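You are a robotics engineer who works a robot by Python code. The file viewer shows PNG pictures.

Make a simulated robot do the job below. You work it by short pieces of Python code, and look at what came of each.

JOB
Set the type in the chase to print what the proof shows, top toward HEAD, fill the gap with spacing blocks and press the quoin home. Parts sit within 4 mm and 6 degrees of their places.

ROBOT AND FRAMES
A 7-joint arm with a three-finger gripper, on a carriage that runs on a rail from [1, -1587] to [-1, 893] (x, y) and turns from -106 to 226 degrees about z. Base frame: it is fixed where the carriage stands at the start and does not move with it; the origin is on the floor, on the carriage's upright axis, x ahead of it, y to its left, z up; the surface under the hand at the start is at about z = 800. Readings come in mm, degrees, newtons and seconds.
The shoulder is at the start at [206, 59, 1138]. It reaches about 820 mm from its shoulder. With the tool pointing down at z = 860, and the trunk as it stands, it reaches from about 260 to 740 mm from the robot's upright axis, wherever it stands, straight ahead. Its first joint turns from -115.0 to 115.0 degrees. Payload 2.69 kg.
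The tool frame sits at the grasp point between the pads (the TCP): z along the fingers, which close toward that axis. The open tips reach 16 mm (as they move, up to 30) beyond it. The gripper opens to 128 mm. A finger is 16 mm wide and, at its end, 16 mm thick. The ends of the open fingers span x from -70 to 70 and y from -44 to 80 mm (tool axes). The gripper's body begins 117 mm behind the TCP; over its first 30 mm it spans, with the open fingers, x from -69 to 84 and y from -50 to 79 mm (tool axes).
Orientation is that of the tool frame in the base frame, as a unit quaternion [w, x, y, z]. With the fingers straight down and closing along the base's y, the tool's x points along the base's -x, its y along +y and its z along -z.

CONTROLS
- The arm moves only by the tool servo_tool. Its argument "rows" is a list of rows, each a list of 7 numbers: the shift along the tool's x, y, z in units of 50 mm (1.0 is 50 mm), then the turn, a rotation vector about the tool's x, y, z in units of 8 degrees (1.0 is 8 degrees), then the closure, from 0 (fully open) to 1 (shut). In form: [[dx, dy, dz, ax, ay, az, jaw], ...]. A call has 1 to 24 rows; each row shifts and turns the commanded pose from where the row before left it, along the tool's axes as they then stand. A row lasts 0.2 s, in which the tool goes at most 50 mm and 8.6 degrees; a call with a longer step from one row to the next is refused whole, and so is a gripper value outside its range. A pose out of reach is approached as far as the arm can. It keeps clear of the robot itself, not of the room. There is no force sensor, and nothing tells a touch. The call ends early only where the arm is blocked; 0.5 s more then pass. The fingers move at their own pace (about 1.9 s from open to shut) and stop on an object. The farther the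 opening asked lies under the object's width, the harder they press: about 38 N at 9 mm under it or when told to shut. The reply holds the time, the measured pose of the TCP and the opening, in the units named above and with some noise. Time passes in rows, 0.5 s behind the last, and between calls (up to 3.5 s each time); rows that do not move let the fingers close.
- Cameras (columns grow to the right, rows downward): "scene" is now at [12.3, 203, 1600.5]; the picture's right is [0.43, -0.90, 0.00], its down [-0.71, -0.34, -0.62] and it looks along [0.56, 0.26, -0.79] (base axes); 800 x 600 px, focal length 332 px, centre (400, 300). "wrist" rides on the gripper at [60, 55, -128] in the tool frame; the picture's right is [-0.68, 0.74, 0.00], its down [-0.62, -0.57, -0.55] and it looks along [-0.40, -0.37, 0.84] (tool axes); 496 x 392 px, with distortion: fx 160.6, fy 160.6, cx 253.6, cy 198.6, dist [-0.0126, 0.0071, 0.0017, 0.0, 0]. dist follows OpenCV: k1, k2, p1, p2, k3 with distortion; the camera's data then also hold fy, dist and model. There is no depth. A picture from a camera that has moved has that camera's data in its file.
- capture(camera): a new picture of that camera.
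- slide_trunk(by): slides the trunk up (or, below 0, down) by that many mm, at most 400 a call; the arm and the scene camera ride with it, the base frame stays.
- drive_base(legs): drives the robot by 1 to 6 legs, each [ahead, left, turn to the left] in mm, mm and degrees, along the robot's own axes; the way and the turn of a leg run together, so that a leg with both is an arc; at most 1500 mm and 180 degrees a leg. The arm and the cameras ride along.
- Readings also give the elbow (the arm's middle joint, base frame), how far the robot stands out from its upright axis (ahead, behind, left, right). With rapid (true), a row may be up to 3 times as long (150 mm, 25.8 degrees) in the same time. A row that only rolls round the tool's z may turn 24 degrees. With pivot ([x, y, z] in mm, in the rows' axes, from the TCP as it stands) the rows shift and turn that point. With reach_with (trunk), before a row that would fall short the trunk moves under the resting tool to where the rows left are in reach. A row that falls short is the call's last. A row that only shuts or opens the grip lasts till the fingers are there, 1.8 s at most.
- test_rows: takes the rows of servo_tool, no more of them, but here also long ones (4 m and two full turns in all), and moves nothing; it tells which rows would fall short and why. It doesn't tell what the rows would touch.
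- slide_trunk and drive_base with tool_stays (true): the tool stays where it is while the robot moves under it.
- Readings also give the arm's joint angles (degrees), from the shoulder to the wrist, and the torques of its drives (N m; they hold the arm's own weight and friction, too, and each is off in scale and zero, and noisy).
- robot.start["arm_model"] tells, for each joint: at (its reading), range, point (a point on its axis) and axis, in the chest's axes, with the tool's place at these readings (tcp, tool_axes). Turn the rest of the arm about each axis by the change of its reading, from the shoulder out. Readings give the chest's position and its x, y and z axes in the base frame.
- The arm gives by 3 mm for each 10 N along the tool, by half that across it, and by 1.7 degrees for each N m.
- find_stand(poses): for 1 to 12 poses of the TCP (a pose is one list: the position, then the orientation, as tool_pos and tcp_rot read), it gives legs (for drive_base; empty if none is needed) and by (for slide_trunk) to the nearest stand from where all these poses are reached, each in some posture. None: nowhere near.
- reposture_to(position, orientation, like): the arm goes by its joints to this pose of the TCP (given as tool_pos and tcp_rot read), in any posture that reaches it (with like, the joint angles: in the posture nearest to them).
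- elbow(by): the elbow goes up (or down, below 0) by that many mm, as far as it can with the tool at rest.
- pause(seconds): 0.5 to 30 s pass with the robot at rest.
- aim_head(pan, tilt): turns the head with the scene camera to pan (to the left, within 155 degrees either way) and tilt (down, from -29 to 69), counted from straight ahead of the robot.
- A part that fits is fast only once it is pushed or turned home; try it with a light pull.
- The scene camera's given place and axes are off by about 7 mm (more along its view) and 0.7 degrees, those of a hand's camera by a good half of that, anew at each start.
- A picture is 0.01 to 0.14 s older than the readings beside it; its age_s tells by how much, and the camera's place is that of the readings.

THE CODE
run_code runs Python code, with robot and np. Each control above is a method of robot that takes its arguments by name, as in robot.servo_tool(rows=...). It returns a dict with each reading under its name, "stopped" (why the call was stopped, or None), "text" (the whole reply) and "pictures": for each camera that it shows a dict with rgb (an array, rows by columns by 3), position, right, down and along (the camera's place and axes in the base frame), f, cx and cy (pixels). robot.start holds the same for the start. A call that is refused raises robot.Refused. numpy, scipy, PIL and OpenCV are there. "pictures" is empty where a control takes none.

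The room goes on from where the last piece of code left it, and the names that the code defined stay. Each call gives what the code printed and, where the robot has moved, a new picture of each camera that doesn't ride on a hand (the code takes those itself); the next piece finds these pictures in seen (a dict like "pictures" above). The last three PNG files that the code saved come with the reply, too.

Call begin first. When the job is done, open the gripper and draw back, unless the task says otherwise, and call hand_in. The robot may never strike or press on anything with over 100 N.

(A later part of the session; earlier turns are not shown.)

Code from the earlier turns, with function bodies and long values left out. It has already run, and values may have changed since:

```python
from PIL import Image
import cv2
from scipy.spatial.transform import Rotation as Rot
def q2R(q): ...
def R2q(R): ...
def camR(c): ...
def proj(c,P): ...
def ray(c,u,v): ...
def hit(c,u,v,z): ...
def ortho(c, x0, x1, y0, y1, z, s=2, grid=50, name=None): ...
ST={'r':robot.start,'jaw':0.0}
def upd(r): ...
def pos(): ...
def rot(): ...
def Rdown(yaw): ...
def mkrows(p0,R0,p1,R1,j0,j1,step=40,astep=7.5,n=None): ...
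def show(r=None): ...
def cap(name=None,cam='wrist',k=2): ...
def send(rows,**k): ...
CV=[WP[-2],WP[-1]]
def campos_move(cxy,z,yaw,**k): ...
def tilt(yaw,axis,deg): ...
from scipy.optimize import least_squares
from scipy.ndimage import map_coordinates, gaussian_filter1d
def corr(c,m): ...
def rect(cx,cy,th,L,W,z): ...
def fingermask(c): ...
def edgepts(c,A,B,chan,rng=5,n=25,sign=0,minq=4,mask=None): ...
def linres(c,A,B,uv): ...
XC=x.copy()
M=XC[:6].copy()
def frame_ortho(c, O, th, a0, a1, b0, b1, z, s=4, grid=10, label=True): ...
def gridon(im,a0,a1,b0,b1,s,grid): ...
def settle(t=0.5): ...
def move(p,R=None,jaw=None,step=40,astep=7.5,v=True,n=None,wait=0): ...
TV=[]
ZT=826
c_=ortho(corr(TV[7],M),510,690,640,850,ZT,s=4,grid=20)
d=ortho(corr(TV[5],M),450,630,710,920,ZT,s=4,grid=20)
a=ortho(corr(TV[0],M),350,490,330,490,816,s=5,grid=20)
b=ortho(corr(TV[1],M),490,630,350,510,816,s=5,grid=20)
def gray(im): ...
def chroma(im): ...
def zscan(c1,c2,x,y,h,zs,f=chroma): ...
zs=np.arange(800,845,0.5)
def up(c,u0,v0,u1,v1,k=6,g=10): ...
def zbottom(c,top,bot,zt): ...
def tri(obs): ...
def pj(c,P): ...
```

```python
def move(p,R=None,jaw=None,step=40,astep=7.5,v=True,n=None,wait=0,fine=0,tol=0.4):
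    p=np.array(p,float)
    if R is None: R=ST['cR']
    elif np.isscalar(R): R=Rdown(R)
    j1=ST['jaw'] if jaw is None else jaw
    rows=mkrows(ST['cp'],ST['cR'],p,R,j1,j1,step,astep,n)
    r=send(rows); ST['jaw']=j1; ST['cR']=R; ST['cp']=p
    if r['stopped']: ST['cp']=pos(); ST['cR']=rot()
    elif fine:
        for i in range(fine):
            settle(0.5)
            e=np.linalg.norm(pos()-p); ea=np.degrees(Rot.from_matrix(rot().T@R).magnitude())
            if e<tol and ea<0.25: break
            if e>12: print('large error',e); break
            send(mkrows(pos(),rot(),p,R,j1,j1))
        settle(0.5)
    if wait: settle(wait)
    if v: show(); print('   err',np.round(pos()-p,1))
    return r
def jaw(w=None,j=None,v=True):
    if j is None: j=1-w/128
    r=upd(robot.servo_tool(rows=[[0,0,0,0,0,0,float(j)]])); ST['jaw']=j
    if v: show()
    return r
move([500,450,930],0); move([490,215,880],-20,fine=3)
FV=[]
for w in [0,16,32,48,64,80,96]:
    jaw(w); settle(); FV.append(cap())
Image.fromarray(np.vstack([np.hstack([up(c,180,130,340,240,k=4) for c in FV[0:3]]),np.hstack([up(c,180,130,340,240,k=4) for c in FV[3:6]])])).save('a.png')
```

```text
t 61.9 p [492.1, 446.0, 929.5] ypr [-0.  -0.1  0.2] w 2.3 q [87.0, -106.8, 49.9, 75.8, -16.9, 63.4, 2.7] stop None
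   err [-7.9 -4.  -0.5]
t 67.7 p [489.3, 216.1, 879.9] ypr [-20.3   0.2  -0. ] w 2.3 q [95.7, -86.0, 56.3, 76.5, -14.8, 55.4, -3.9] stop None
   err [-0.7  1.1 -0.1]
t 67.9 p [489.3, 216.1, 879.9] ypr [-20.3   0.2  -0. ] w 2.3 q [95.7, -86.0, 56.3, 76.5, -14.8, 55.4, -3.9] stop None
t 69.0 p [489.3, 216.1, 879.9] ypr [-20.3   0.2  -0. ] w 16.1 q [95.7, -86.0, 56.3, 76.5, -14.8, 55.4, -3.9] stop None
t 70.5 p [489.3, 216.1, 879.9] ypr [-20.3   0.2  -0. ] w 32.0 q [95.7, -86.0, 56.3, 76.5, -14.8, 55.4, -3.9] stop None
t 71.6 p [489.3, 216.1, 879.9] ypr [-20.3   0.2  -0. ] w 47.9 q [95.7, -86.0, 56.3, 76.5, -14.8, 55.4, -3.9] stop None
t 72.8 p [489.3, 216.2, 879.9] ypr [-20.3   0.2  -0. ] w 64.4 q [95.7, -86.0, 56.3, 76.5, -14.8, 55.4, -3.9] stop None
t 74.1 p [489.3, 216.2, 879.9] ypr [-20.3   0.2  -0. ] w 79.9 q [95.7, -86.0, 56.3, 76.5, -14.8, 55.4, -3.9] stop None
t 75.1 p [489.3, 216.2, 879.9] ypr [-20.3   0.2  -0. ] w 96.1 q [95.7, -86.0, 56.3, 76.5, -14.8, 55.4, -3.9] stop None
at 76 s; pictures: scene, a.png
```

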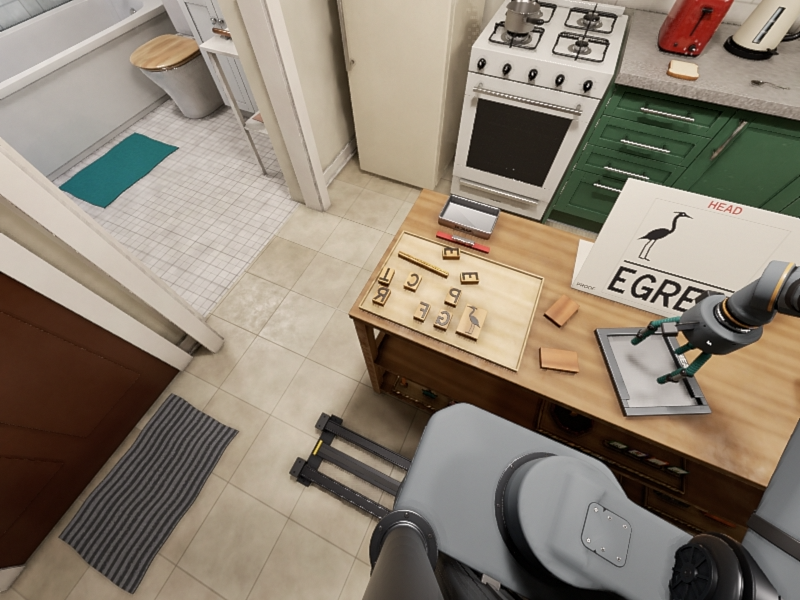

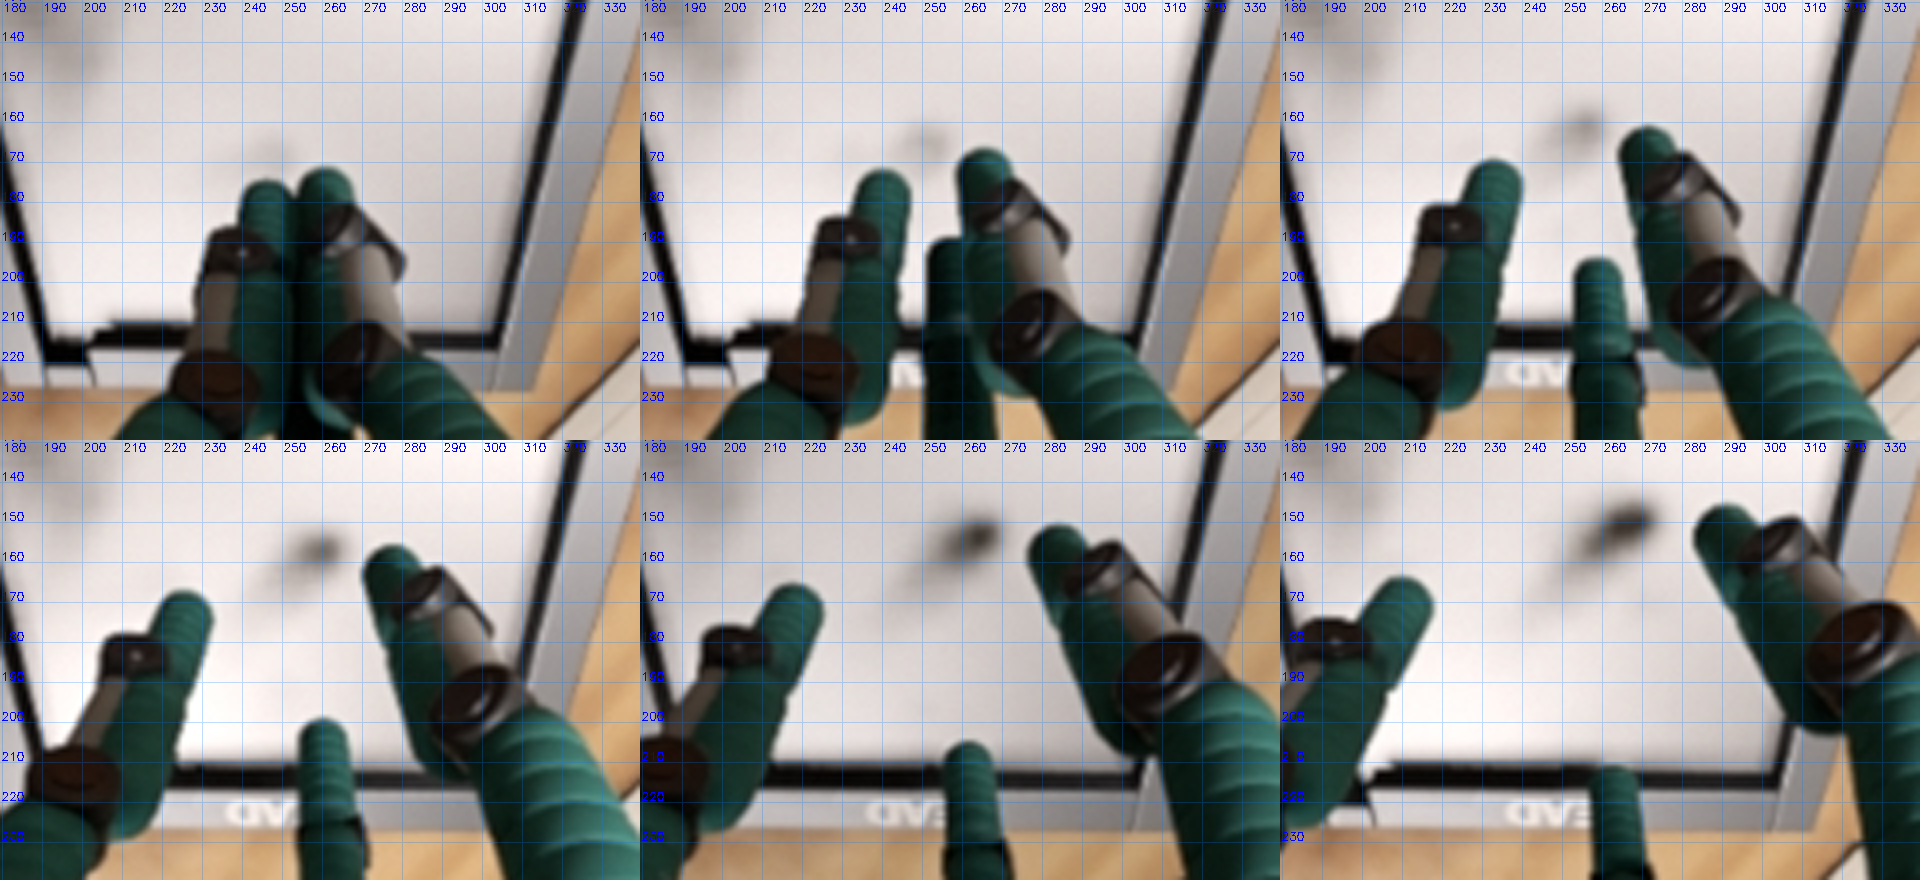

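```python
def toolcam(c,m=None):
    cc=corr(c,M if m is None else m); d=dict(cc); R=c['tR']
    d['position']=R.T@(cc['position']-c['tp'])
    for k in('right','down','along'): d[k]=R.T@cc[k]
    return d
ANG=np.radians([90,330,210])
def fxy(w,k): rho=w/2+8; return rho*np.array([np.cos(ANG[k]),np.sin(ANG[k])])
def tipcloud(xy,zt,rf,r=8):
    th=np.linspace(0,2*np.pi,90,endpoint=False); pts=[]
    for ph in np.linspace(0,np.pi/2,10):
        rr=r-rf+rf*np.cos(ph); z=zt-rf+rf*np.sin(ph)
        pts.append(np.stack([xy[0]+rr*np.cos(th),xy[1]+rr*np.sin(th),np.full_like(th,z)],1))
    pts.append(np.stack([xy[0]+r*np.cos(th),xy[1]+r*np.sin(th),np.full_like(th,zt-25)],1))
    return np.vstack(pts)
FO=[]
for c in FV[1:]:
    tc=toolcam(c); g=gray(c['rgb'])
    for k in range(3):
        if k==2 and not(25<c['w']<70): continue
        ctr=proj(tc,[*fxy(c['w'],k),22])[0]; ax=proj(tc,[*fxy(c['w'],k),30])[0]-ctr; a0=np.arctan2(ax[1],ax[0]); pts=[]
        for a in a0+np.radians(np.arange(-80,81,10)):
            s=np.arange(0,14,0.1); q=ctr+s[:,None]*[np.cos(a),np.sin(a)]; pr=map_coordinates(g,[q[:,1],q[:,0]],order=3)
            d=np.gradient(pr); i=d.argmax()
            if pr[min(i+20,len(s)-1)]>170 and pr[max(i-15,0)]<120: pts.append(q[i])
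        FO.append((c,k,np.array(pts)))
def sd(hull,p): return np.array([-cv2.pointPolygonTest(hull,(float(a),float(b)),True) for a,b in p])
ws=[c['w'] for c in FV[1:]]
for rf in (1,3,5,8):
    def res(x):
        o=[]
        for c,k,p in FO:
            if len(p)==0: continue
            tc=toolcam(c); tc['position']=tc['position']+[x[0],x[1],0]
            uv=proj(tc,tipcloud(fxy(c['w'],k),x[3+ws.index(c['w'])],rf,8+x[2]))
            o.append(sd(cv2.convexHull(uv.astype(np.float32)),p))
        return np.concatenate(o)
    s=least_squares(res,[0,0,0]+[29]*len(ws),diff_step=None,x_scale=1,jac='3-point',method='trf',loss='soft_l1',f_scale=0.3) if False else None
    x=np.array([0,0,0]+[29.]*len(ws))
    for it in range(6):
        r0=res(x); J=np.stack([(res(x+0.1*e)-r0)/0.1 for e in np.eye(len(x))],1); x=x-np.linalg.lstsq(J,r0,rcond=None)[0]
    print(rf,np.round(x,2),np.std(res(x)).round(3),len(r0))
print(ws)
```

```text
1 [ 1.11  1.51 -0.38 23.59 24.71 25.   24.42 22.61 19.92] 0.336 254
3 [ 1.1   1.51 -0.28 24.94 26.04 26.32 25.73 23.96 21.28] 0.335 254
5 [ 1.09  1.5  -0.19 26.3  27.38 27.65 27.04 25.33 22.64] 0.336 254
8 [ 1.08  1.5  -0.04 28.33 29.36 29.62 29.01 27.36 24.68] 0.337 254
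[16.1, 32.0, 47.9, 64.4, 79.9, 96.1]
at 76 s; pictures: none, as the robot has not moved
```

```python
jaw(j=1,v=False)
CV2=[]
for p,yaw in [([520,150,890],-10),([450,140,890],-60),([430,200,890],-110),([430,260,890],-160),([540,220,890],60)]:
    if yaw==60: move([480,220,900],-50,v=False)
    move(p,yaw,wait=1); CV2.append(cap())
print(ST['r']['text'])
Image.fromarray(np.vstack([np.hstack([c['rgb'] for c in CV2[0:3]]),np.hstack([c['rgb'] for c in CV2[2:5]])])).save('a.png')
```

```text
t 79.1 p [520.4, 150.1, 888.1] ypr [-10.3   0.4   0.1] w 2.4 q [86.4, -69.0, 59.1, 67.4, -17.1, 63.0, -23.9] stop None
   err [ 0.4  0.1 -1.9]
t 82.0 p [450.2, 141.0, 889.1] ypr [-60.3   0.1  -0.2] w 2.4 q [94.6, -74.0, 49.7, 85.5, -14.0, 52.5, 26.1] stop None
   err [ 0.2  1.  -0.9]
t 85.0 p [430.8, 199.8, 890.0] ypr [-1.102e+02 -1.000e-01 -1.000e-01] w 2.4 q [97.7, -84.5, 47.1, 95.8, -11.3, 43.3, 86.1] stop None
   err [ 0.8 -0.2  0. ]
t 87.8 p [430.0, 259.4, 889.3] ypr [-160.1   -0.2   -0.3] w 2.4 q [97.8, -92.9, 45.9, 98.6, -10.4, 41.7, 144.3] stop None
   err [ 0.  -0.6 -0.7]
t 95.9 p [539.7, 220.2, 889.6] ypr [59.6  0.   0.2] w 2.4 q [72.1, -61.7, 53.0, 81.9, -14.0, 52.9, -83.8] stop None
   err [-0.3  0.2 -0.4]
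t: 95.9
tool_pos: [539.7, 220.2, 889.6]
tcp_rot: [-0.001, -0.497, 0.868, 0.001]
gripper_width: 2.4
joint angles: [72.1, -61.7, 53.0, 81.9, -14.0, 52.9, -83.8]
joint torques: [-1.2, -0.15, -15.51, -5.19, -0.04, 0.1, 0.12]
elbow: [355.5, 250.9, 1306.9]
trunk travel left (down, up): [-781.0, 209.0]
robot x, y, heading: [-3.2, 447.7, 0.4]
stands out: [610.0, 219.0, 657.0, 2244.0]
chest position: [-0.9, 446.9, 1163.8]
chest axes: [[1.0, 0.0031, 0.0], [-0.0031, 1.0, 0.0], [0.0, 0.0, 1.0]]
head pan, tilt: [25.1, 59.9]
at 96 s; pictures: scene, a.png
```

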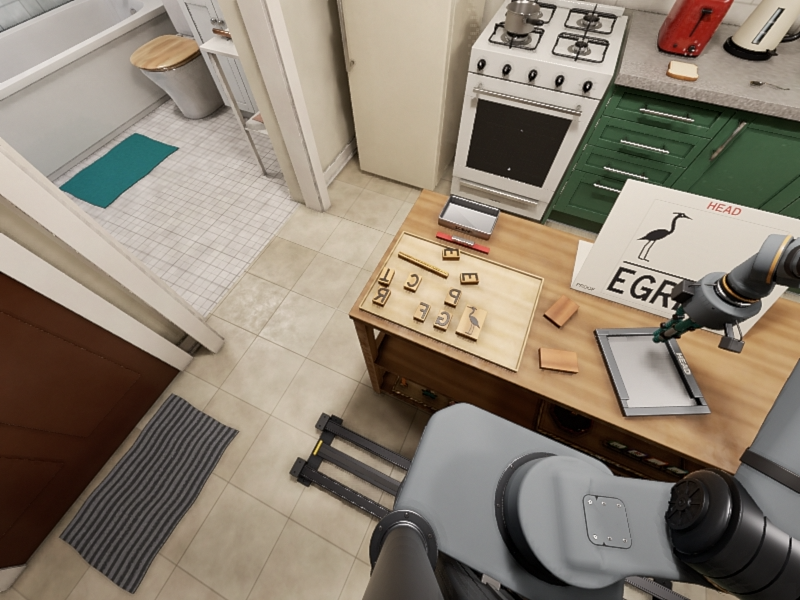

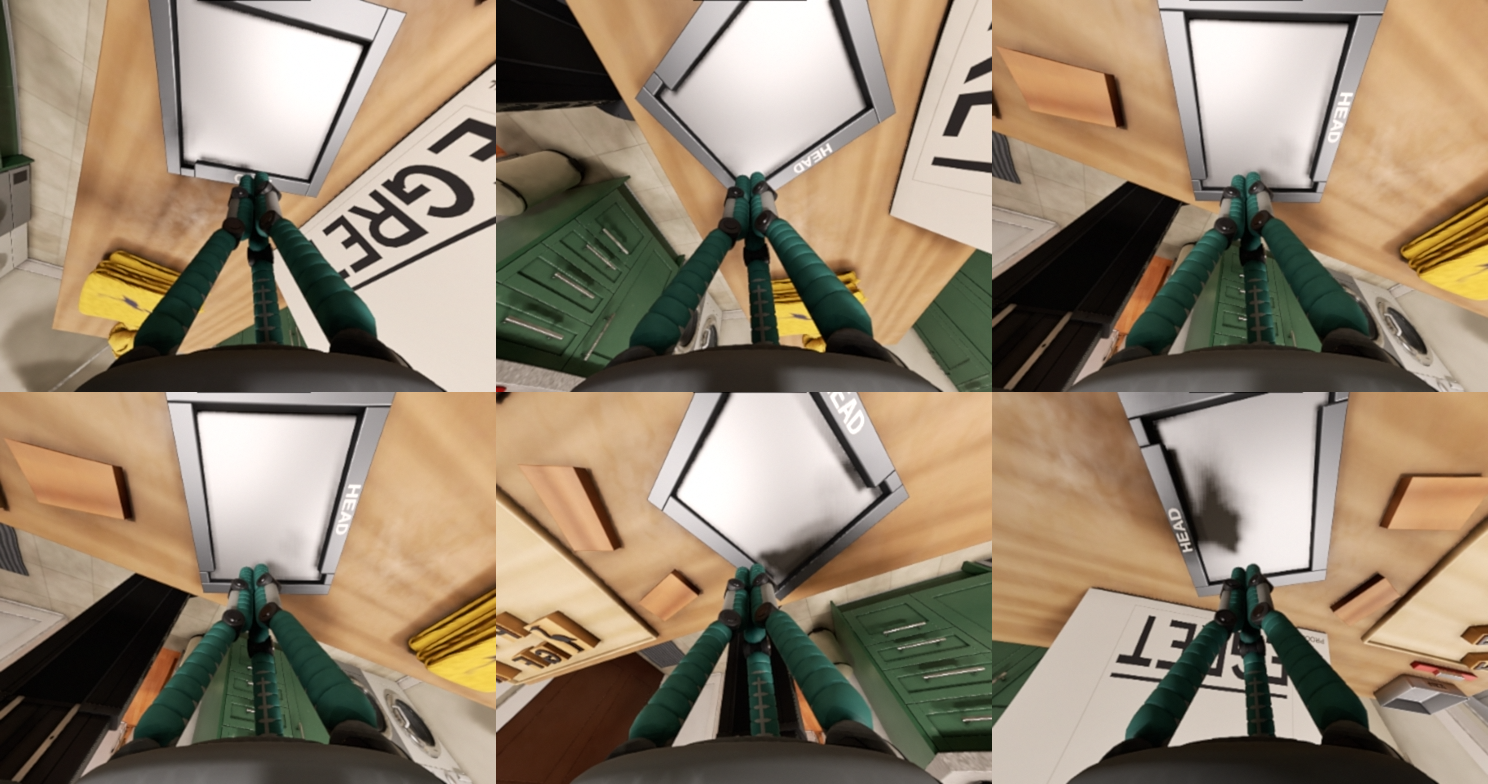

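```python
def chan_(c):
    im=c['rgb'].astype(float); return (im[...,0]-im[...,2])/(im.sum(2)+30)*400
views=[(c,0) for c in CV]+[(c,1) for c in CV2]+[(FV[0],1)]
x=np.concatenate([M,XC[6:12],XC[[6,7,8,11]],[28.3,29.4,29.6,29,27.4,24.7],[1.0]])
def K_(x,g): return rect(*x[6:12]) if g==0 else rect(x[12],x[13],x[14],x[9],x[10],x[15])
def fs(c,k): d=dict(c); d['f']=c['f']*k; d['fy']=c['fy']*k; return d
for freef in (0,1):
  for rng in (6,3):
    obs=[[edgepts(fs(corr(c,x[:6]),x[-1]),K_(x,g)[i],K_(x,g)[(i+1)%4],chan_(c),rng,mask=fingermask(c)) for i in range(4)] for c,g in views]
    def res(x):
        o=[]
        for (c,g),ob in zip(views,obs):
            cc=fs(corr(c,x[:6]),x[-1]); K4=K_(x,g)
            for i in range(4): o.append(linres(cc,K4[i],K4[(i+1)%4],ob[i]))
        for c,k,p in FO:
            if len(p)==0: continue
            uv=proj(fs(toolcam(c,x[:6]),x[-1]),tipcloud(fxy(c['w'],k),x[16+ws.index(c['w'])],8))
            o.append(sd(cv2.convexHull(uv.astype(np.float32)),p))
        o.append(x[:3]/4*0.5); o.append(x[3:6]/0.4*0.5); o.append([(x[-1]-1)*(50 if freef else 1e5)])
        return np.concatenate(o)
    h=np.full(len(x),0.05); h[-1]=0.001
    for it in range(5):
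        r0=res(x); J=np.stack([(res(x+h[i]*e)-r0)/h[i] for i,e in enumerate(np.eye(len(x)))],1); wt=1/(1+(r0/0.6)**2)**.25; wt[-7:]=1
        x=x-np.linalg.lstsq(J*wt[:,None],r0*wt,rcond=None)[0]
  np.set_printoptions(suppress=True,linewidth=160)
  print(np.round(x,3),np.std(r0),np.median(abs(r0)))
  if freef==0: X0=x.copy()
  else: X1=x.copy()
```

```text
[ -1.226  -1.244  -5.408  -0.73    0.281  -0.253 484.297 204.8    26.621 217.415 193.247 815.725 484.981 204.748  26.609 815.9    25.328  26.778  27.165
  26.809  24.741  22.423   1.   ] 0.6166196468818119 0.3338385375205783
[ -1.226  -1.193  -5.252  -0.745   0.282  -0.257 484.291 204.813  26.636 217.581 193.363 815.844 484.985 204.746  26.618 816.     25.206  26.638  27.018
  26.645  24.603  22.271   0.998] 0.6159450417310789 0.33157395421369557
at 96 s; pictures: none, as the robot has not moved
```

```python
M=X0[:6].copy(); CO=X0[12:14].copy(); CTH=X0[14]+180; CZ=X0[15]
def cvec(a,b):
    t=np.radians(CTH); return np.array([a*np.cos(t)-b*np.sin(t),a*np.sin(t)+b*np.cos(t)])
def C2W(a,b,z): return np.array([*(CO+cvec(a,b)),z])
def W2C(p):
    d=np.array(p[:2])-CO; return np.array([d@cvec(1,0),d@cvec(0,1)])
move(C2W(0,0,870),0,v=False); jaw(32,v=False); move(C2W(0,0,840),0,fine=2,step=15)
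def probe(z0,z1,dz=0.7,thr=1.2):
    base=None; p=ST['cp'].copy()
    for z in np.arange(z0,z1,-dz):
        move([p[0],p[1],z],v=False); r=settle(0.5)
        e=pos()[2]-z
        if base is None: base=e
        print(round(z,1),r['tool_pos'],round(e,2),r['joint torques'])
        if e-base>thr: break
probe(838,826)
```

```text
t 102.2 p [485.6, 205.7, 839.1] ypr [ 0.2 -0.2 -0.2] w 32.1 q [81.6, -69.5, 55.5, 91.9, -10.2, 37.6, -21.5] stop None
   err [ 0.6  1.  -0.9]
838.0 [486.4, 204.1, 837.1] -0.9 [-1.11, -0.29, -15.03, -4.51, -0.03, 0.12, 0.17]
837.3 [485.5, 205.8, 835.1] -2.2 [-1.35, -0.24, -15.12, -4.45, -0.06, 0.09, 0.13]
836.6 [485.4, 205.8, 835.1] -1.5 [-1.34, -0.09, -15.05, -4.48, -0.04, 0.1, 0.17]
835.9 [487.1, 204.0, 833.4] -2.5 [-1.28, -0.33, -15.21, -4.56, -0.01, 0.04, 0.13]
835.2 [487.0, 203.9, 833.4] -1.8 [-1.37, -0.15, -14.99, -4.58, -0.03, 0.09, 0.14]
834.5 [485.5, 203.8, 833.7] -0.8 [-1.5, -0.17, -15.21, -4.59, -0.03, 0.08, 0.13]
833.8 [485.4, 203.8, 833.3] -0.5 [-1.39, -0.46, -14.48, -4.28, -0.02, 0.07, 0.12]
833.1 [485.5, 203.8, 833.4] 0.3 [-1.13, -0.4, -13.8, -4.19, -0.07, 0.02, 0.16]
at 110 s; pictures: scene
```

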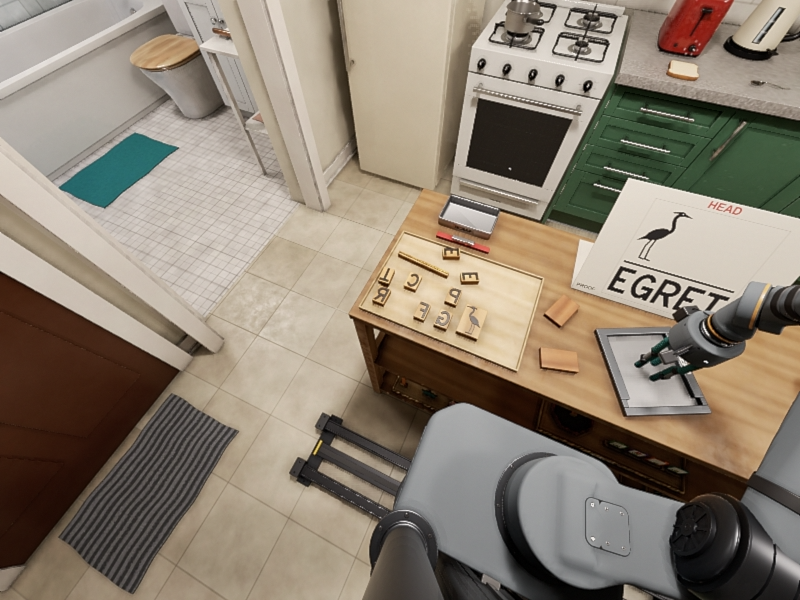

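```python
probe(832.4,831,thr=5)
c=cap(); Image.fromarray(up(c,180,130,340,240,k=5)).save('a.png')
move(C2W(0,0,865),v=False)
# single finger (tool +y) over the foot rim; the others inside the chase
yawF=CTH-180-90+180   # tool +y along -b
def yaw_for(ang_c):  # yaw so that the single finger (+y tool) points along chase-frame angle ang_c
    y=CTH+ang_c-90; return (y+180)%360-180
print([round(yaw_for(a),1) for a in(0,90,180,270)])
move(C2W(0,-87+24,865),yaw_for(270),v=False); move(C2W(0,-87+24,851),fine=2,step=10)
probe(850,841,thr=2.5)
move(C2W(0,-87+24,880),v=False)
```

```text
832.4 [485.5, 203.8, 833.3] 0.9 [-1.37, -0.14, -13.03, -3.87, -0.08, 0.01, 0.15]
831.7 [485.5, 203.8, 833.3] 1.6 [-1.44, -0.37, -12.37, -3.66, -0.03, -0.08, 0.12]
[np.float64(116.6), np.float64(-153.4), np.float64(-63.4), np.float64(26.6)]
t 116.4 p [457.1, 261.3, 852.0] ypr [26.6  0.2  0.2] w 32.1 q [82.5, -77.8, 48.1, 103.7, -8.2, 32.9, -39.5] stop None
   err [0.3 0.2 1. ]
850.0 [457.3, 262.6, 851.2] 1.2 [-1.24, -0.17, -13.82, -4.31, -0.04, 0.13, 0.13]
849.3 [456.2, 262.1, 849.8] 0.5 [-1.51, -0.35, -13.79, -4.19, -0.07, 0.09, 0.17]
848.6 [455.8, 262.6, 849.9] 1.3 [-1.4, -0.23, -14.01, -4.16, -0.05, 0.08, 0.14]
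847.9 [455.7, 262.6, 849.9] 2.0 [-1.18, -0.37, -13.66, -4.09, -0.04, 0.12, 0.12]
847.2 [455.3, 261.3, 846.6] -0.6 [-1.42, -0.14, -13.93, -4.11, -0.05, 0.12, 0.15]
846.5 [457.3, 262.1, 845.7] -0.8 [-1.38, -0.27, -13.76, -4.09, -0.04, 0.11, 0.14]
845.8 [457.2, 262.1, 845.7] -0.1 [-1.44, -0.3, -13.98, -3.99, -0.05, 0.07, 0.14]
845.1 [456.0, 263.0, 846.6] 1.5 [-1.56, -0.23, -13.53, -4.08, 0.0, 0.01, 0.13]
844.4 [455.8, 263.1, 846.7] 2.3 [-1.54, -0.46, -13.03, -3.92, -0.02, 0.1, 0.1]
843.7 [455.8, 263.1, 846.6] 2.9 [-1.63, -0.25, -11.75, -3.46, -0.04, 0.11, 0.08]
843.0 [455.9, 262.8, 846.5] 3.5 [-1.26, 0.27, -11.35, -3.67, -0.18, -0.22, 0.1]
842.3 [455.9, 262.8, 846.5] 4.2 [-1.06, 0.04, -11.38, -3.68, -0.27, -0.31, 0.15]
at 128 s; pictures: scene, a.png
```

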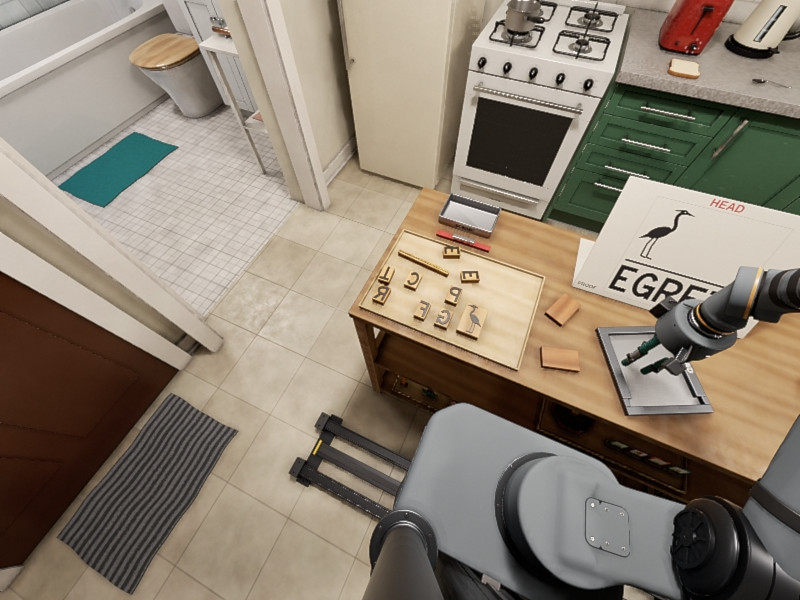

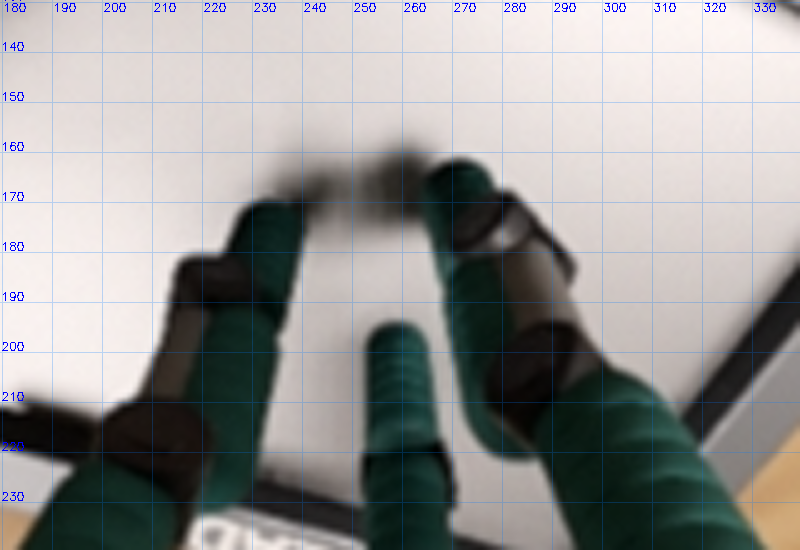

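```python
x=X0.copy(); ZT0=np.array([28.33,29.36,29.62,29.01,27.36,24.68])
for rng in (4,3):
    obs=[[edgepts(corr(c,x[:6]),K_(x,g)[i],K_(x,g)[(i+1)%4],chan_(c),rng,mask=fingermask(c)) for i in range(4)] for c,g in views]
    def res(x,split=False):
        o=[];o2=[]
        for (c,g),ob in zip(views,obs):
            cc=corr(c,x[:6]); K4=K_(x,g)
            for i in range(4): o.append(linres(cc,K4[i],K4[(i+1)%4],ob[i]))
        for c,k,p in FO:
            if len(p)==0: continue
            uv=proj(toolcam(c,x[:6]),tipcloud(fxy(c['w'],k),x[16+ws.index(c['w'])],8))
            o2.append(sd(cv2.convexHull(uv.astype(np.float32)),p))
        if split: return np.concatenate(o),np.concatenate(o2)
        return np.concatenate(o+[2*np.concatenate(o2),x[:3]/4*0.5,x[3:6]/0.4*0.5,(x[16:22]-ZT0)*30,[(x[15]-816.5)*20,(x[22]-1)*1e4]])
    for it in range(5):
        r0=res(x); J=np.stack([(res(x+h[i]*e)-r0)/h[i] for i,e in enumerate(np.eye(len(x)))],1); wt=1/(1+(r0/0.6)**2)**.25; wt[-14:]=1
        x=x-np.linalg.lstsq(J*wt[:,None],r0*wt,rcond=None)[0]
print(np.round(x,3),[np.std(a) for a in res(x,True)],[np.std(a) for a in res(X0,True)])
X2=x.copy()
for m in (XC[:6],X0[:6],X2[:6]):
    tc=toolcam(FV[2],m); print(np.round(tc['position'],1),[np.round(hit(tc,u,v,12)[:2],2) for u,v in[(253,185),(253,150),(220,170),(290,170)]])
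```

```text
[ -0.985  -3.522  -5.374  -1.134   0.164  -0.074 484.251 204.986  26.406 216.459 192.395 815.787 484.754 205.091  26.423 816.454  28.325  29.354  29.615
  29.007  27.359  24.681   1.   ] [np.float64(0.7072730801052607), np.float64(0.33059551611503)] [np.float64(0.6233825608227181), np.float64(0.543357097299051)]
[  61.6   53.4 -133.4] [array([ 1.81, -0.73]), array([28.72, 23.56]), array([ 35.74, -13.43]), array([-9.95, 37.29])]
[  61.6   54.3 -132.1] [array([ 2.09, -0.08]), array([28.76, 24.17]), array([ 35.84, -12.56]), array([-9.68, 37.65])]
[  62.8   55.8 -130.9] [array([3.07, 0.74]), array([29.57, 25.02]), array([ 36.72, -11.5 ]), array([-8.73, 38.26])]
at 128 s; pictures: none, as the robot has not moved
```

```python
M=X2[:6].copy(); CO=X2[12:14].copy(); CTH=X2[14]+180; CZ=816.5; CL,CW=X2[9:11]; ZF=804.0
def tipz(w): return float(np.interp(w,[2,16,32,48,64,80,96,128],[27.1,28.33,29.36,29.62,29.0,27.36,24.68,16]))
def chasefit(c,rng=(6,3),z=None):
    # pose of the chase as seen in this one picture
    y=np.array([CO[0],CO[1],CTH,CZ]); cc=corr(c,M); ch=chan_(c); mk=fingermask(c)
    for r_ in rng:
        K4=rect(y[0],y[1],y[2],CL,CW,y[3]); ob=[edgepts(cc,K4[i],K4[(i+1)%4],ch,r_,mask=mk,n=40) for i in range(4)]
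        def res(y):
            K4=rect(y[0],y[1],y[2],CL,CW,y[3]); return np.concatenate([linres(cc,K4[i],K4[(i+1)%4],ob[i]) for i in range(4)]+[(y[:2]-CO)*0.2,[(y[2]-CTH)*.5,(y[3]-CZ)*1.0]])
        s=least_squares(res,y,loss='soft_l1',f_scale=0.4); y=s.x
    return y,[len(o) for o in ob],np.median(abs(s.fun))
def prof_edge(im,s,axis,lo,hi,a0,b1,fixed,sign):
    g=gray(im)
    if axis=='a':
        r0,r1=sorted([int((b1-fixed[0])*s),int((b1-fixed[1])*s)]); p=g[r0:r1].mean(0); co=a0+(np.arange(len(p))+.5)/s
    else:
        r0,r1=sorted([int((fixed[0]-a0)*s),int((fixed[1]-a0)*s)]); p=g[:,r0:r1].mean(1); co=b1-(np.arange(len(p))+.5)/s
    d=np.gradient(p,co)*sign; m=(co>lo)&(co<hi); i=np.argmax(np.where(m,d,-1e9)); return round(co[i],1)
for c in CV2+[CV[3],CV[11]]:
    y,n,e=chasefit(c); im=frame_ortho(corr(c,M),y[:2],y[2],-120,120,-110,110,y[3],s=5,grid=0)
    print(np.round(y,1),n,round(e,2),'left',prof_edge(im,5,'a',-96,-86,-120,110,(-40,0),-1),'right',prof_edge(im,5,'a',84,94,-120,110,(30,60),1),
      'foot',prof_edge(im,5,'b',-80,-70,-120,110,(-40,20),-1),'head',prof_edge(im,5,'b',70,78,-120,110,(-70,-45),1))
c=CV2[2]; y,n,e=chasefit(c)
Image.fromarray(frame_ortho(corr(c,M),y[:2],y[2],-120,120,-110,110,y[3],s=6)).save('a.png')
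```

```text
[484.4 205.1 206.5 816.1] [28, 40, 3, 34] 0.19 left -90.9 right 91.7 foot -76.7 head 75.1
[485.1 206.1 206.3 815.4] [32, 21, 19, 32] 0.19 left -90.9 right 91.3 foot -76.3 head 75.3
[485.  204.4 206.5 816. ] [40, 0, 39, 23] 0.23 left -91.9 right 90.7 foot -75.5 head 75.3
[486.4 204.8 206.4 814.8] [20, 21, 22, 40] 0.2 left -91.3 right 90.5 foot -75.3 head 77.9
[485.  205.3 206.5 815.1] [40, 23, 35, 0] 0.23 left -90.3 right 91.7 foot -75.7 head 75.9
[485.2 204.7 206.5 816. ] [40, 40, 40, 22] 0.13 left -91.5 right 87.5 foot -75.7 head 75.3
[484.6 204.2 206.5 816.7] [25, 40, 40, 36] 0.14 left -91.1 right 91.1 foot -76.3 head 75.3
at 128 s; pictures: a.png
```

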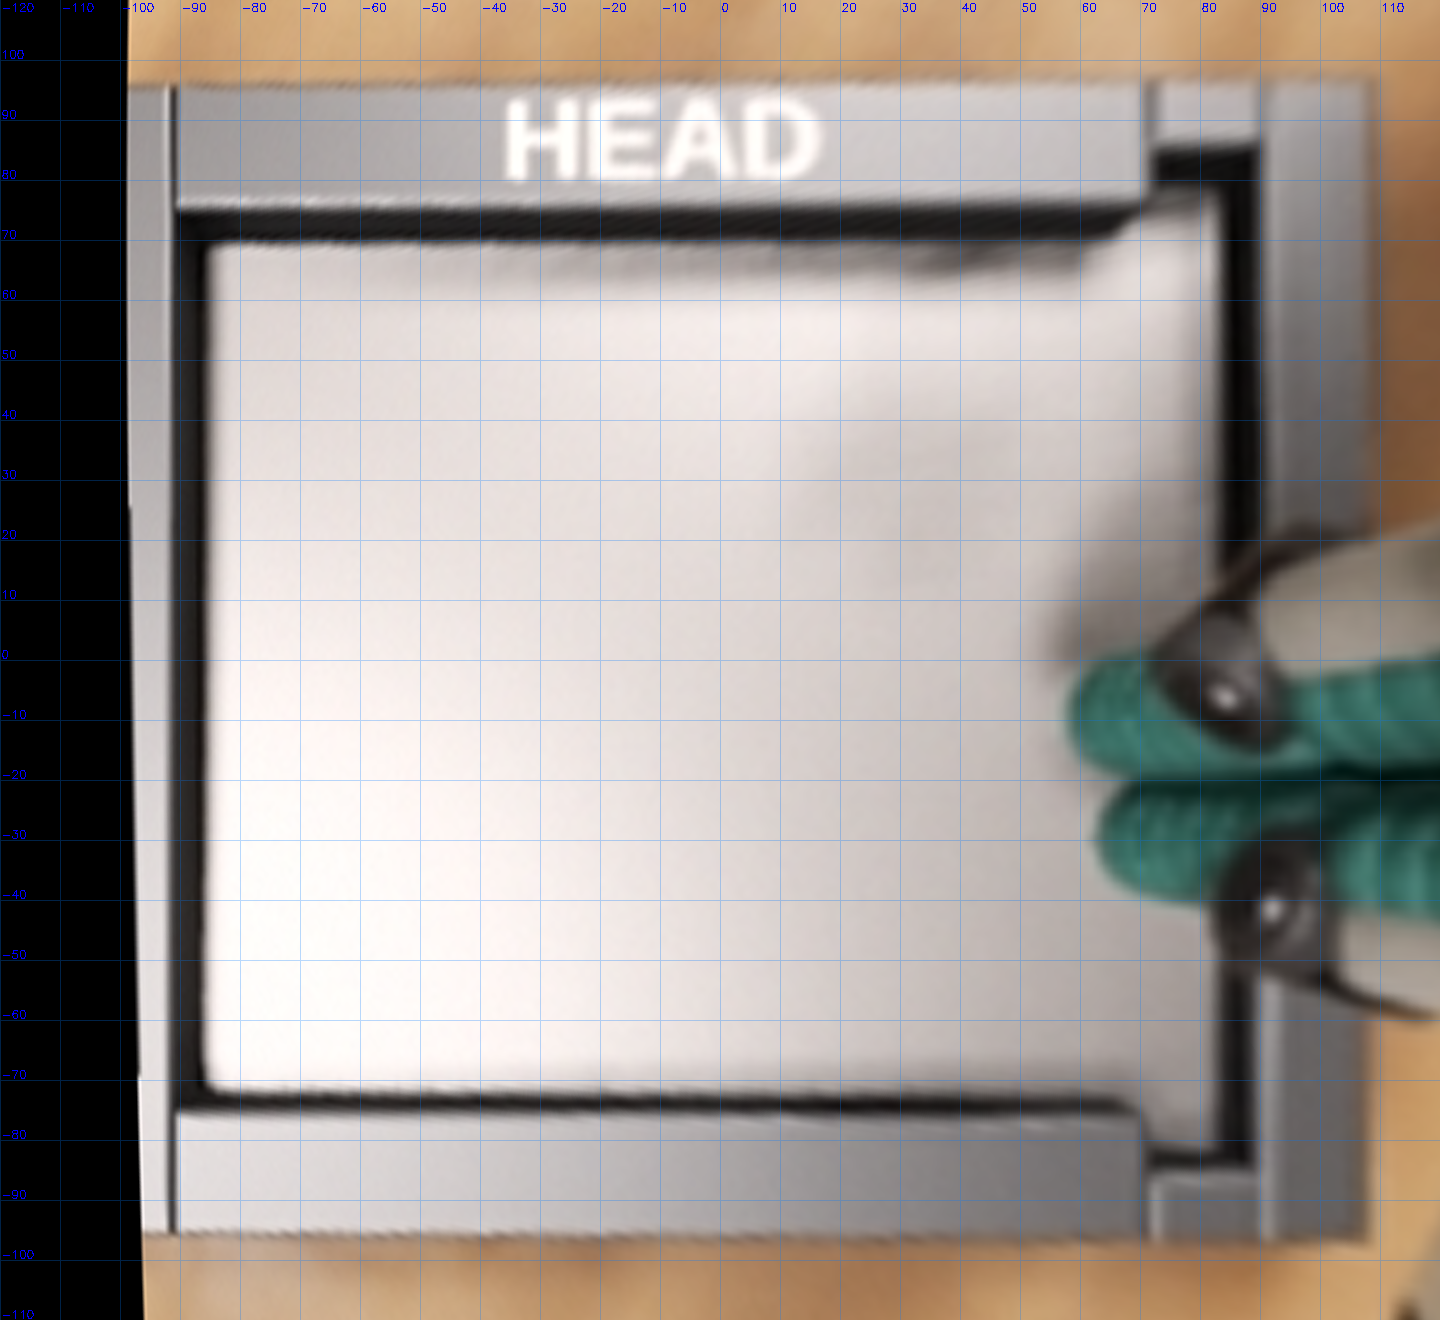

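```python
from scipy.optimize import minimize
def gradimg(c):
    if 'G' not in c:
        im=np.log(c['rgb'].astype(np.float32)+25); im=cv2.GaussianBlur(im,(0,0),0.5)
        gx=cv2.Sobel(im,cv2.CV_32F,1,0,ksize=3)/8; gy=cv2.Sobel(im,cv2.CV_32F,0,1,ksize=3)/8
        c['G']=(gx,gy); r=c['rgb'].astype(int); m=(r[...,1]>r[...,0]+6).astype(np.uint8); c['FM']=cv2.dilate(m,np.ones((5,5),np.uint8))
    return c['G']
def boxscore(c,cx,cy,th,W,L,z,cc=None):
    # th: direction of the part's own +a (its right when upright); W along a, L along b
    gx,gy=gradimg(c); cc=cc or corr(c,M); K4=rect(cx,cy,th,W,L,z); tot=0
    for i in range(4):
        A,B=K4[i],K4[(i+1)%4]; n=max(6,int(np.linalg.norm(B-A)/2.5)); P=A+(B-A)*np.linspace(.06,.94,n)[:,None]
        uv=proj(cc,P); t=uv[-1]-uv[0]; t/=np.linalg.norm(t)+1e-9
        g=np.stack([map_coordinates(gx[...,k],[uv[:,1],uv[:,0]],order=1)*t[1]-map_coordinates(gy[...,k],[uv[:,1],uv[:,0]],order=1)*t[0] for k in range(3)],1)
        ok=map_coordinates(c['FM'],[uv[:,1],uv[:,0]],order=0)==0
        tot+=np.sqrt(np.linalg.norm(g,axis=1)[ok]).sum()/n*np.sqrt(np.linalg.norm(B-A))
    return tot
def boxfit(cs,b,free=(0,1,2),st=0.7):
    if isinstance(cs,dict): cs=[cs]
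    b=np.array(b,float); fr=list(free); ccs=[corr(c,M) for c in cs]
    def f(y):
        bb=b.copy(); bb[fr]=y; return -sum(boxscore(c,*bb,cc=cc) for c,cc in zip(cs,ccs))
    y0=b[fr]; s=minimize(f,y0,method='Nelder-Mead',options=dict(initial_simplex=np.vstack([y0,y0+np.eye(len(fr))*st]),xatol=0.03,fatol=1e-4))
    bb=b.copy(); bb[fr]=s.x; return bb
def boxview(c,b,s=6,mg=14,size=None):
    cx,cy,th,W,L,z=b; ha,hb=size or (W/2+mg,L/2+mg)
    im=frame_ortho(corr(c,M),(cx,cy),th,-ha,ha,-hb,hb,z,s=s,grid=0)
    for sa in(-1,1):
        for sb in(-1,1):
            X=int(round((ha+sa*W/2)*s-.5)); Y=int(round((hb-sb*L/2)*s-.5))
            cv2.line(im,(X,Y),(X-sa*5*s,Y),(255,0,0),1); cv2.line(im,(X,Y),(X,Y+sb*5*s),(255,0,0),1)
    return im
def rel(m0,c,b):  # re-read a box seen with an older calibration
    K=rect(*b); uv=proj(corr(c,m0),K); P=np.array([hit(corr(c,M),u,v,b[5]) for u,v in uv]); b=np.array(b,float); b[:2]=P.mean(0)[:2]; return b
m0=XC[:6]
init={'T':(TV[4],[463,903,95.5,31,50,826]),'R':(TV[4],[398.7,886.3,-90,33,50,826]),'G':(TV[2],[398.5,706,-90,36,50,826]),
 'E1':(TV[7],[613,762.3,24,29,49,826]),'E2':(TV[6],[555,688,24,29,49,826]),'bird':(TV[2],[424.3,636,-90,58,88,826]),
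 'rule':(TV[5],[548,825.3,-94,162,12,826]),'S1':(TV[0],[417.3,407.7,16.5,51.5,87,816]),'S2':(TV[1],[561.3,426.8,-113,51.5,87,816])}
B={};ims=[]
for k,(c,b) in init.items():
    b=rel(m0,c,b); b[5]=825 if k[0]!='S' else 816
    B[k]=boxfit(c,b,(0,1,2,3,4)); print(k,np.round(B[k],1))
Image.fromarray(np.vstack([np.hstack([boxview(init[k][0],B[k],size=(30,36)) for k in('T','R','G','E1','E2')]),
   np.hstack([boxview(init[k][0],B[k],size=(50,52)) for k in('bird','S1','S2')]),boxview(TV[5],B['rule'],s=10,size=(90,14))])).save('a.png')
```

```text
T [462.7 903.8  95.8  31.8  49.1 825. ]
R [398.3 889.2 -89.2  32.2  50.9 825. ]
G [400.2 706.  -89.5  34.7  49.6 825. ]
E1 [613.6 763.4  23.4  28.6  49.  825. ]
E2 [553.7 689.6  24.   28.5  50.  825. ]
bird [424.3 636.8 -89.7  57.3  86.2 825. ]
rule [547.3 826.5 -95.  163.7  11.5 825. ]
S1 [417.2 409.   15.8  51.2  87.2 816. ]
S2 [ 561.1  428.  -113.1   51.2   86.7  816. ]
at 128 s; pictures: a.png
```

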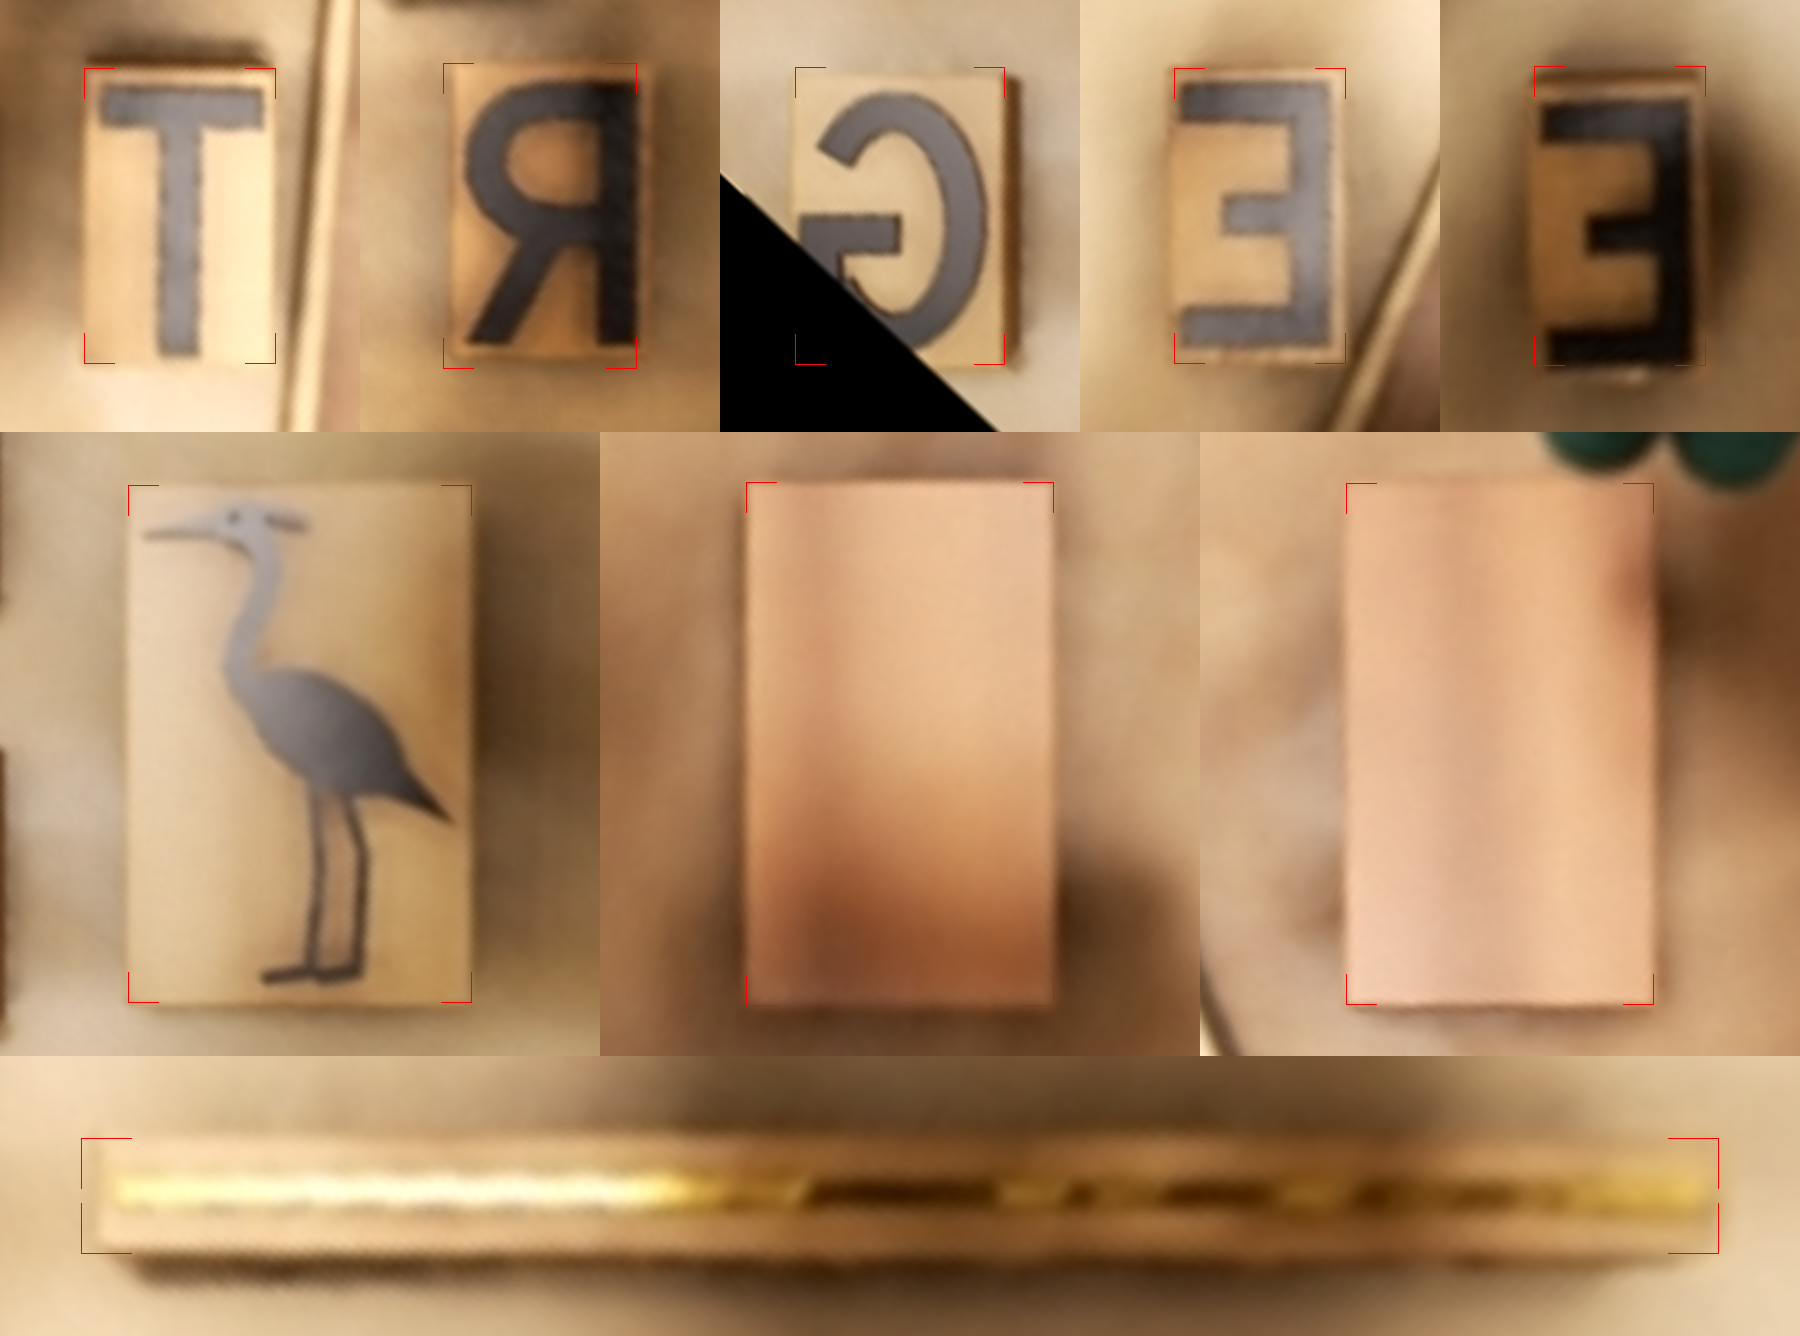

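```python
DIM={'T':(32,49.5),'R':(33,49.5),'G':(35.5,49.5),'E1':(29,49.5),'E2':(29,49.5),'bird':(57.5,87),'rule':(160,11.5),'S1':(51.2,87),'S2':(51.2,87)}
for k in B: B[k][3:5]=DIM[k]
def uv_(deg): return np.array([np.cos(np.radians(deg)),np.sin(np.radians(deg))])
def wrap(a): return (a+180)%360-180
def graspB(b,end,yaw_near,pre=0.5):
    # one finger on the end (end=+1 head, -1 foot), two on the long faces
    cx,cy,th,W,L,z=b; rho=(W/2+8)/np.cos(np.radians(30)); phi=th+90*end
    p=np.array([cx,cy])-(rho-8-L/2+pre)*uv_(phi)
    yaw=phi-90; yaw=yaw+120*np.round((yaw_near-yaw)/120)
    return p,yaw,2*(rho-8)
def fingers(p,yaw,w): return np.array([np.array(p[:2])+(w/2+8)*uv_(yaw+a) for a in(90,210,330)])
def curyaw(): return Rot.from_matrix(ST['cR']@np.diag([-1.,1,-1])).as_euler('ZYX',degrees=True)[0]
def go(p,yaw,**k):
    # turns the way round that keeps the yaw in (-180,180)
    y0=curyaw(); p=np.array(p,float)
    if abs(yaw-y0)>150: move((ST['cp']+p)/2,(y0+yaw)/2,v=False)
    return move(p,yaw,**k)
p,yaw,w=graspB(B['T'],-1,-30); print(p,yaw,w,fingers(p,yaw,w+16))
move([480,300,910],0,v=False); jaw(w+16,v=False); go([470,600,910],yaw,v=False)
go([*p,880],yaw,fine=2); c=cap('w.png')
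print(ST['r']['text'])
b=boxfit(c,B['T']); print(b); 
Image.fromarray(np.hstack([boxview(c,b,size=(45,45)),boxview(TV[4],B['T'],size=(45,45)),boxview(TV[3],B['T'],size=(45,45))])).save('a.png')
```

```text
[467.17089892 904.26442001] -84.21004284945063 39.42562584220407 [[502.70151959 907.86719687]
 [446.2854923  933.2334517 ]
 [452.52568486 871.69261146]]
t 137.0 p [466.9, 903.3, 881.6] ypr [-83.8  -0.    0.2] w 54.9 q [-5.3, -55.0, 69.4, 44.6, -22.2, 78.0, 122.3] stop None
   err [-0.3 -1.   1.6]
t: 137.0
tool_pos: [466.9, 903.3, 881.6]
tcp_rot: [0.001, 0.668, 0.744, 0.001]
gripper_width: 54.9
joint angles: [-5.3, -55.0, 69.4, 44.6, -22.2, 78.0, 122.3]
joint torques: [-1.23, -0.14, -17.86, -6.22, -0.07, 0.02, 0.14]
elbow: [354.8, 702.8, 1221.4]
trunk travel left (down, up): [-775.0, 215.0]
robot x, y, heading: [-3.2, 447.7, 0.4]
stands out: [540.0, 218.0, 657.0, 2244.0]
chest position: [-1.4, 446.9, 1155.5]
chest axes: [[1.0, 0.0031, 0.0], [-0.0031, 1.0, 0.0], [0.0, 0.0, 1.0]]
head pan, tilt: [25.1, 59.9]
[467.32922462 904.6339053   94.755561    32.          49.5        825.        ]
at 137 s; pictures: scene, w.png, a.png
```

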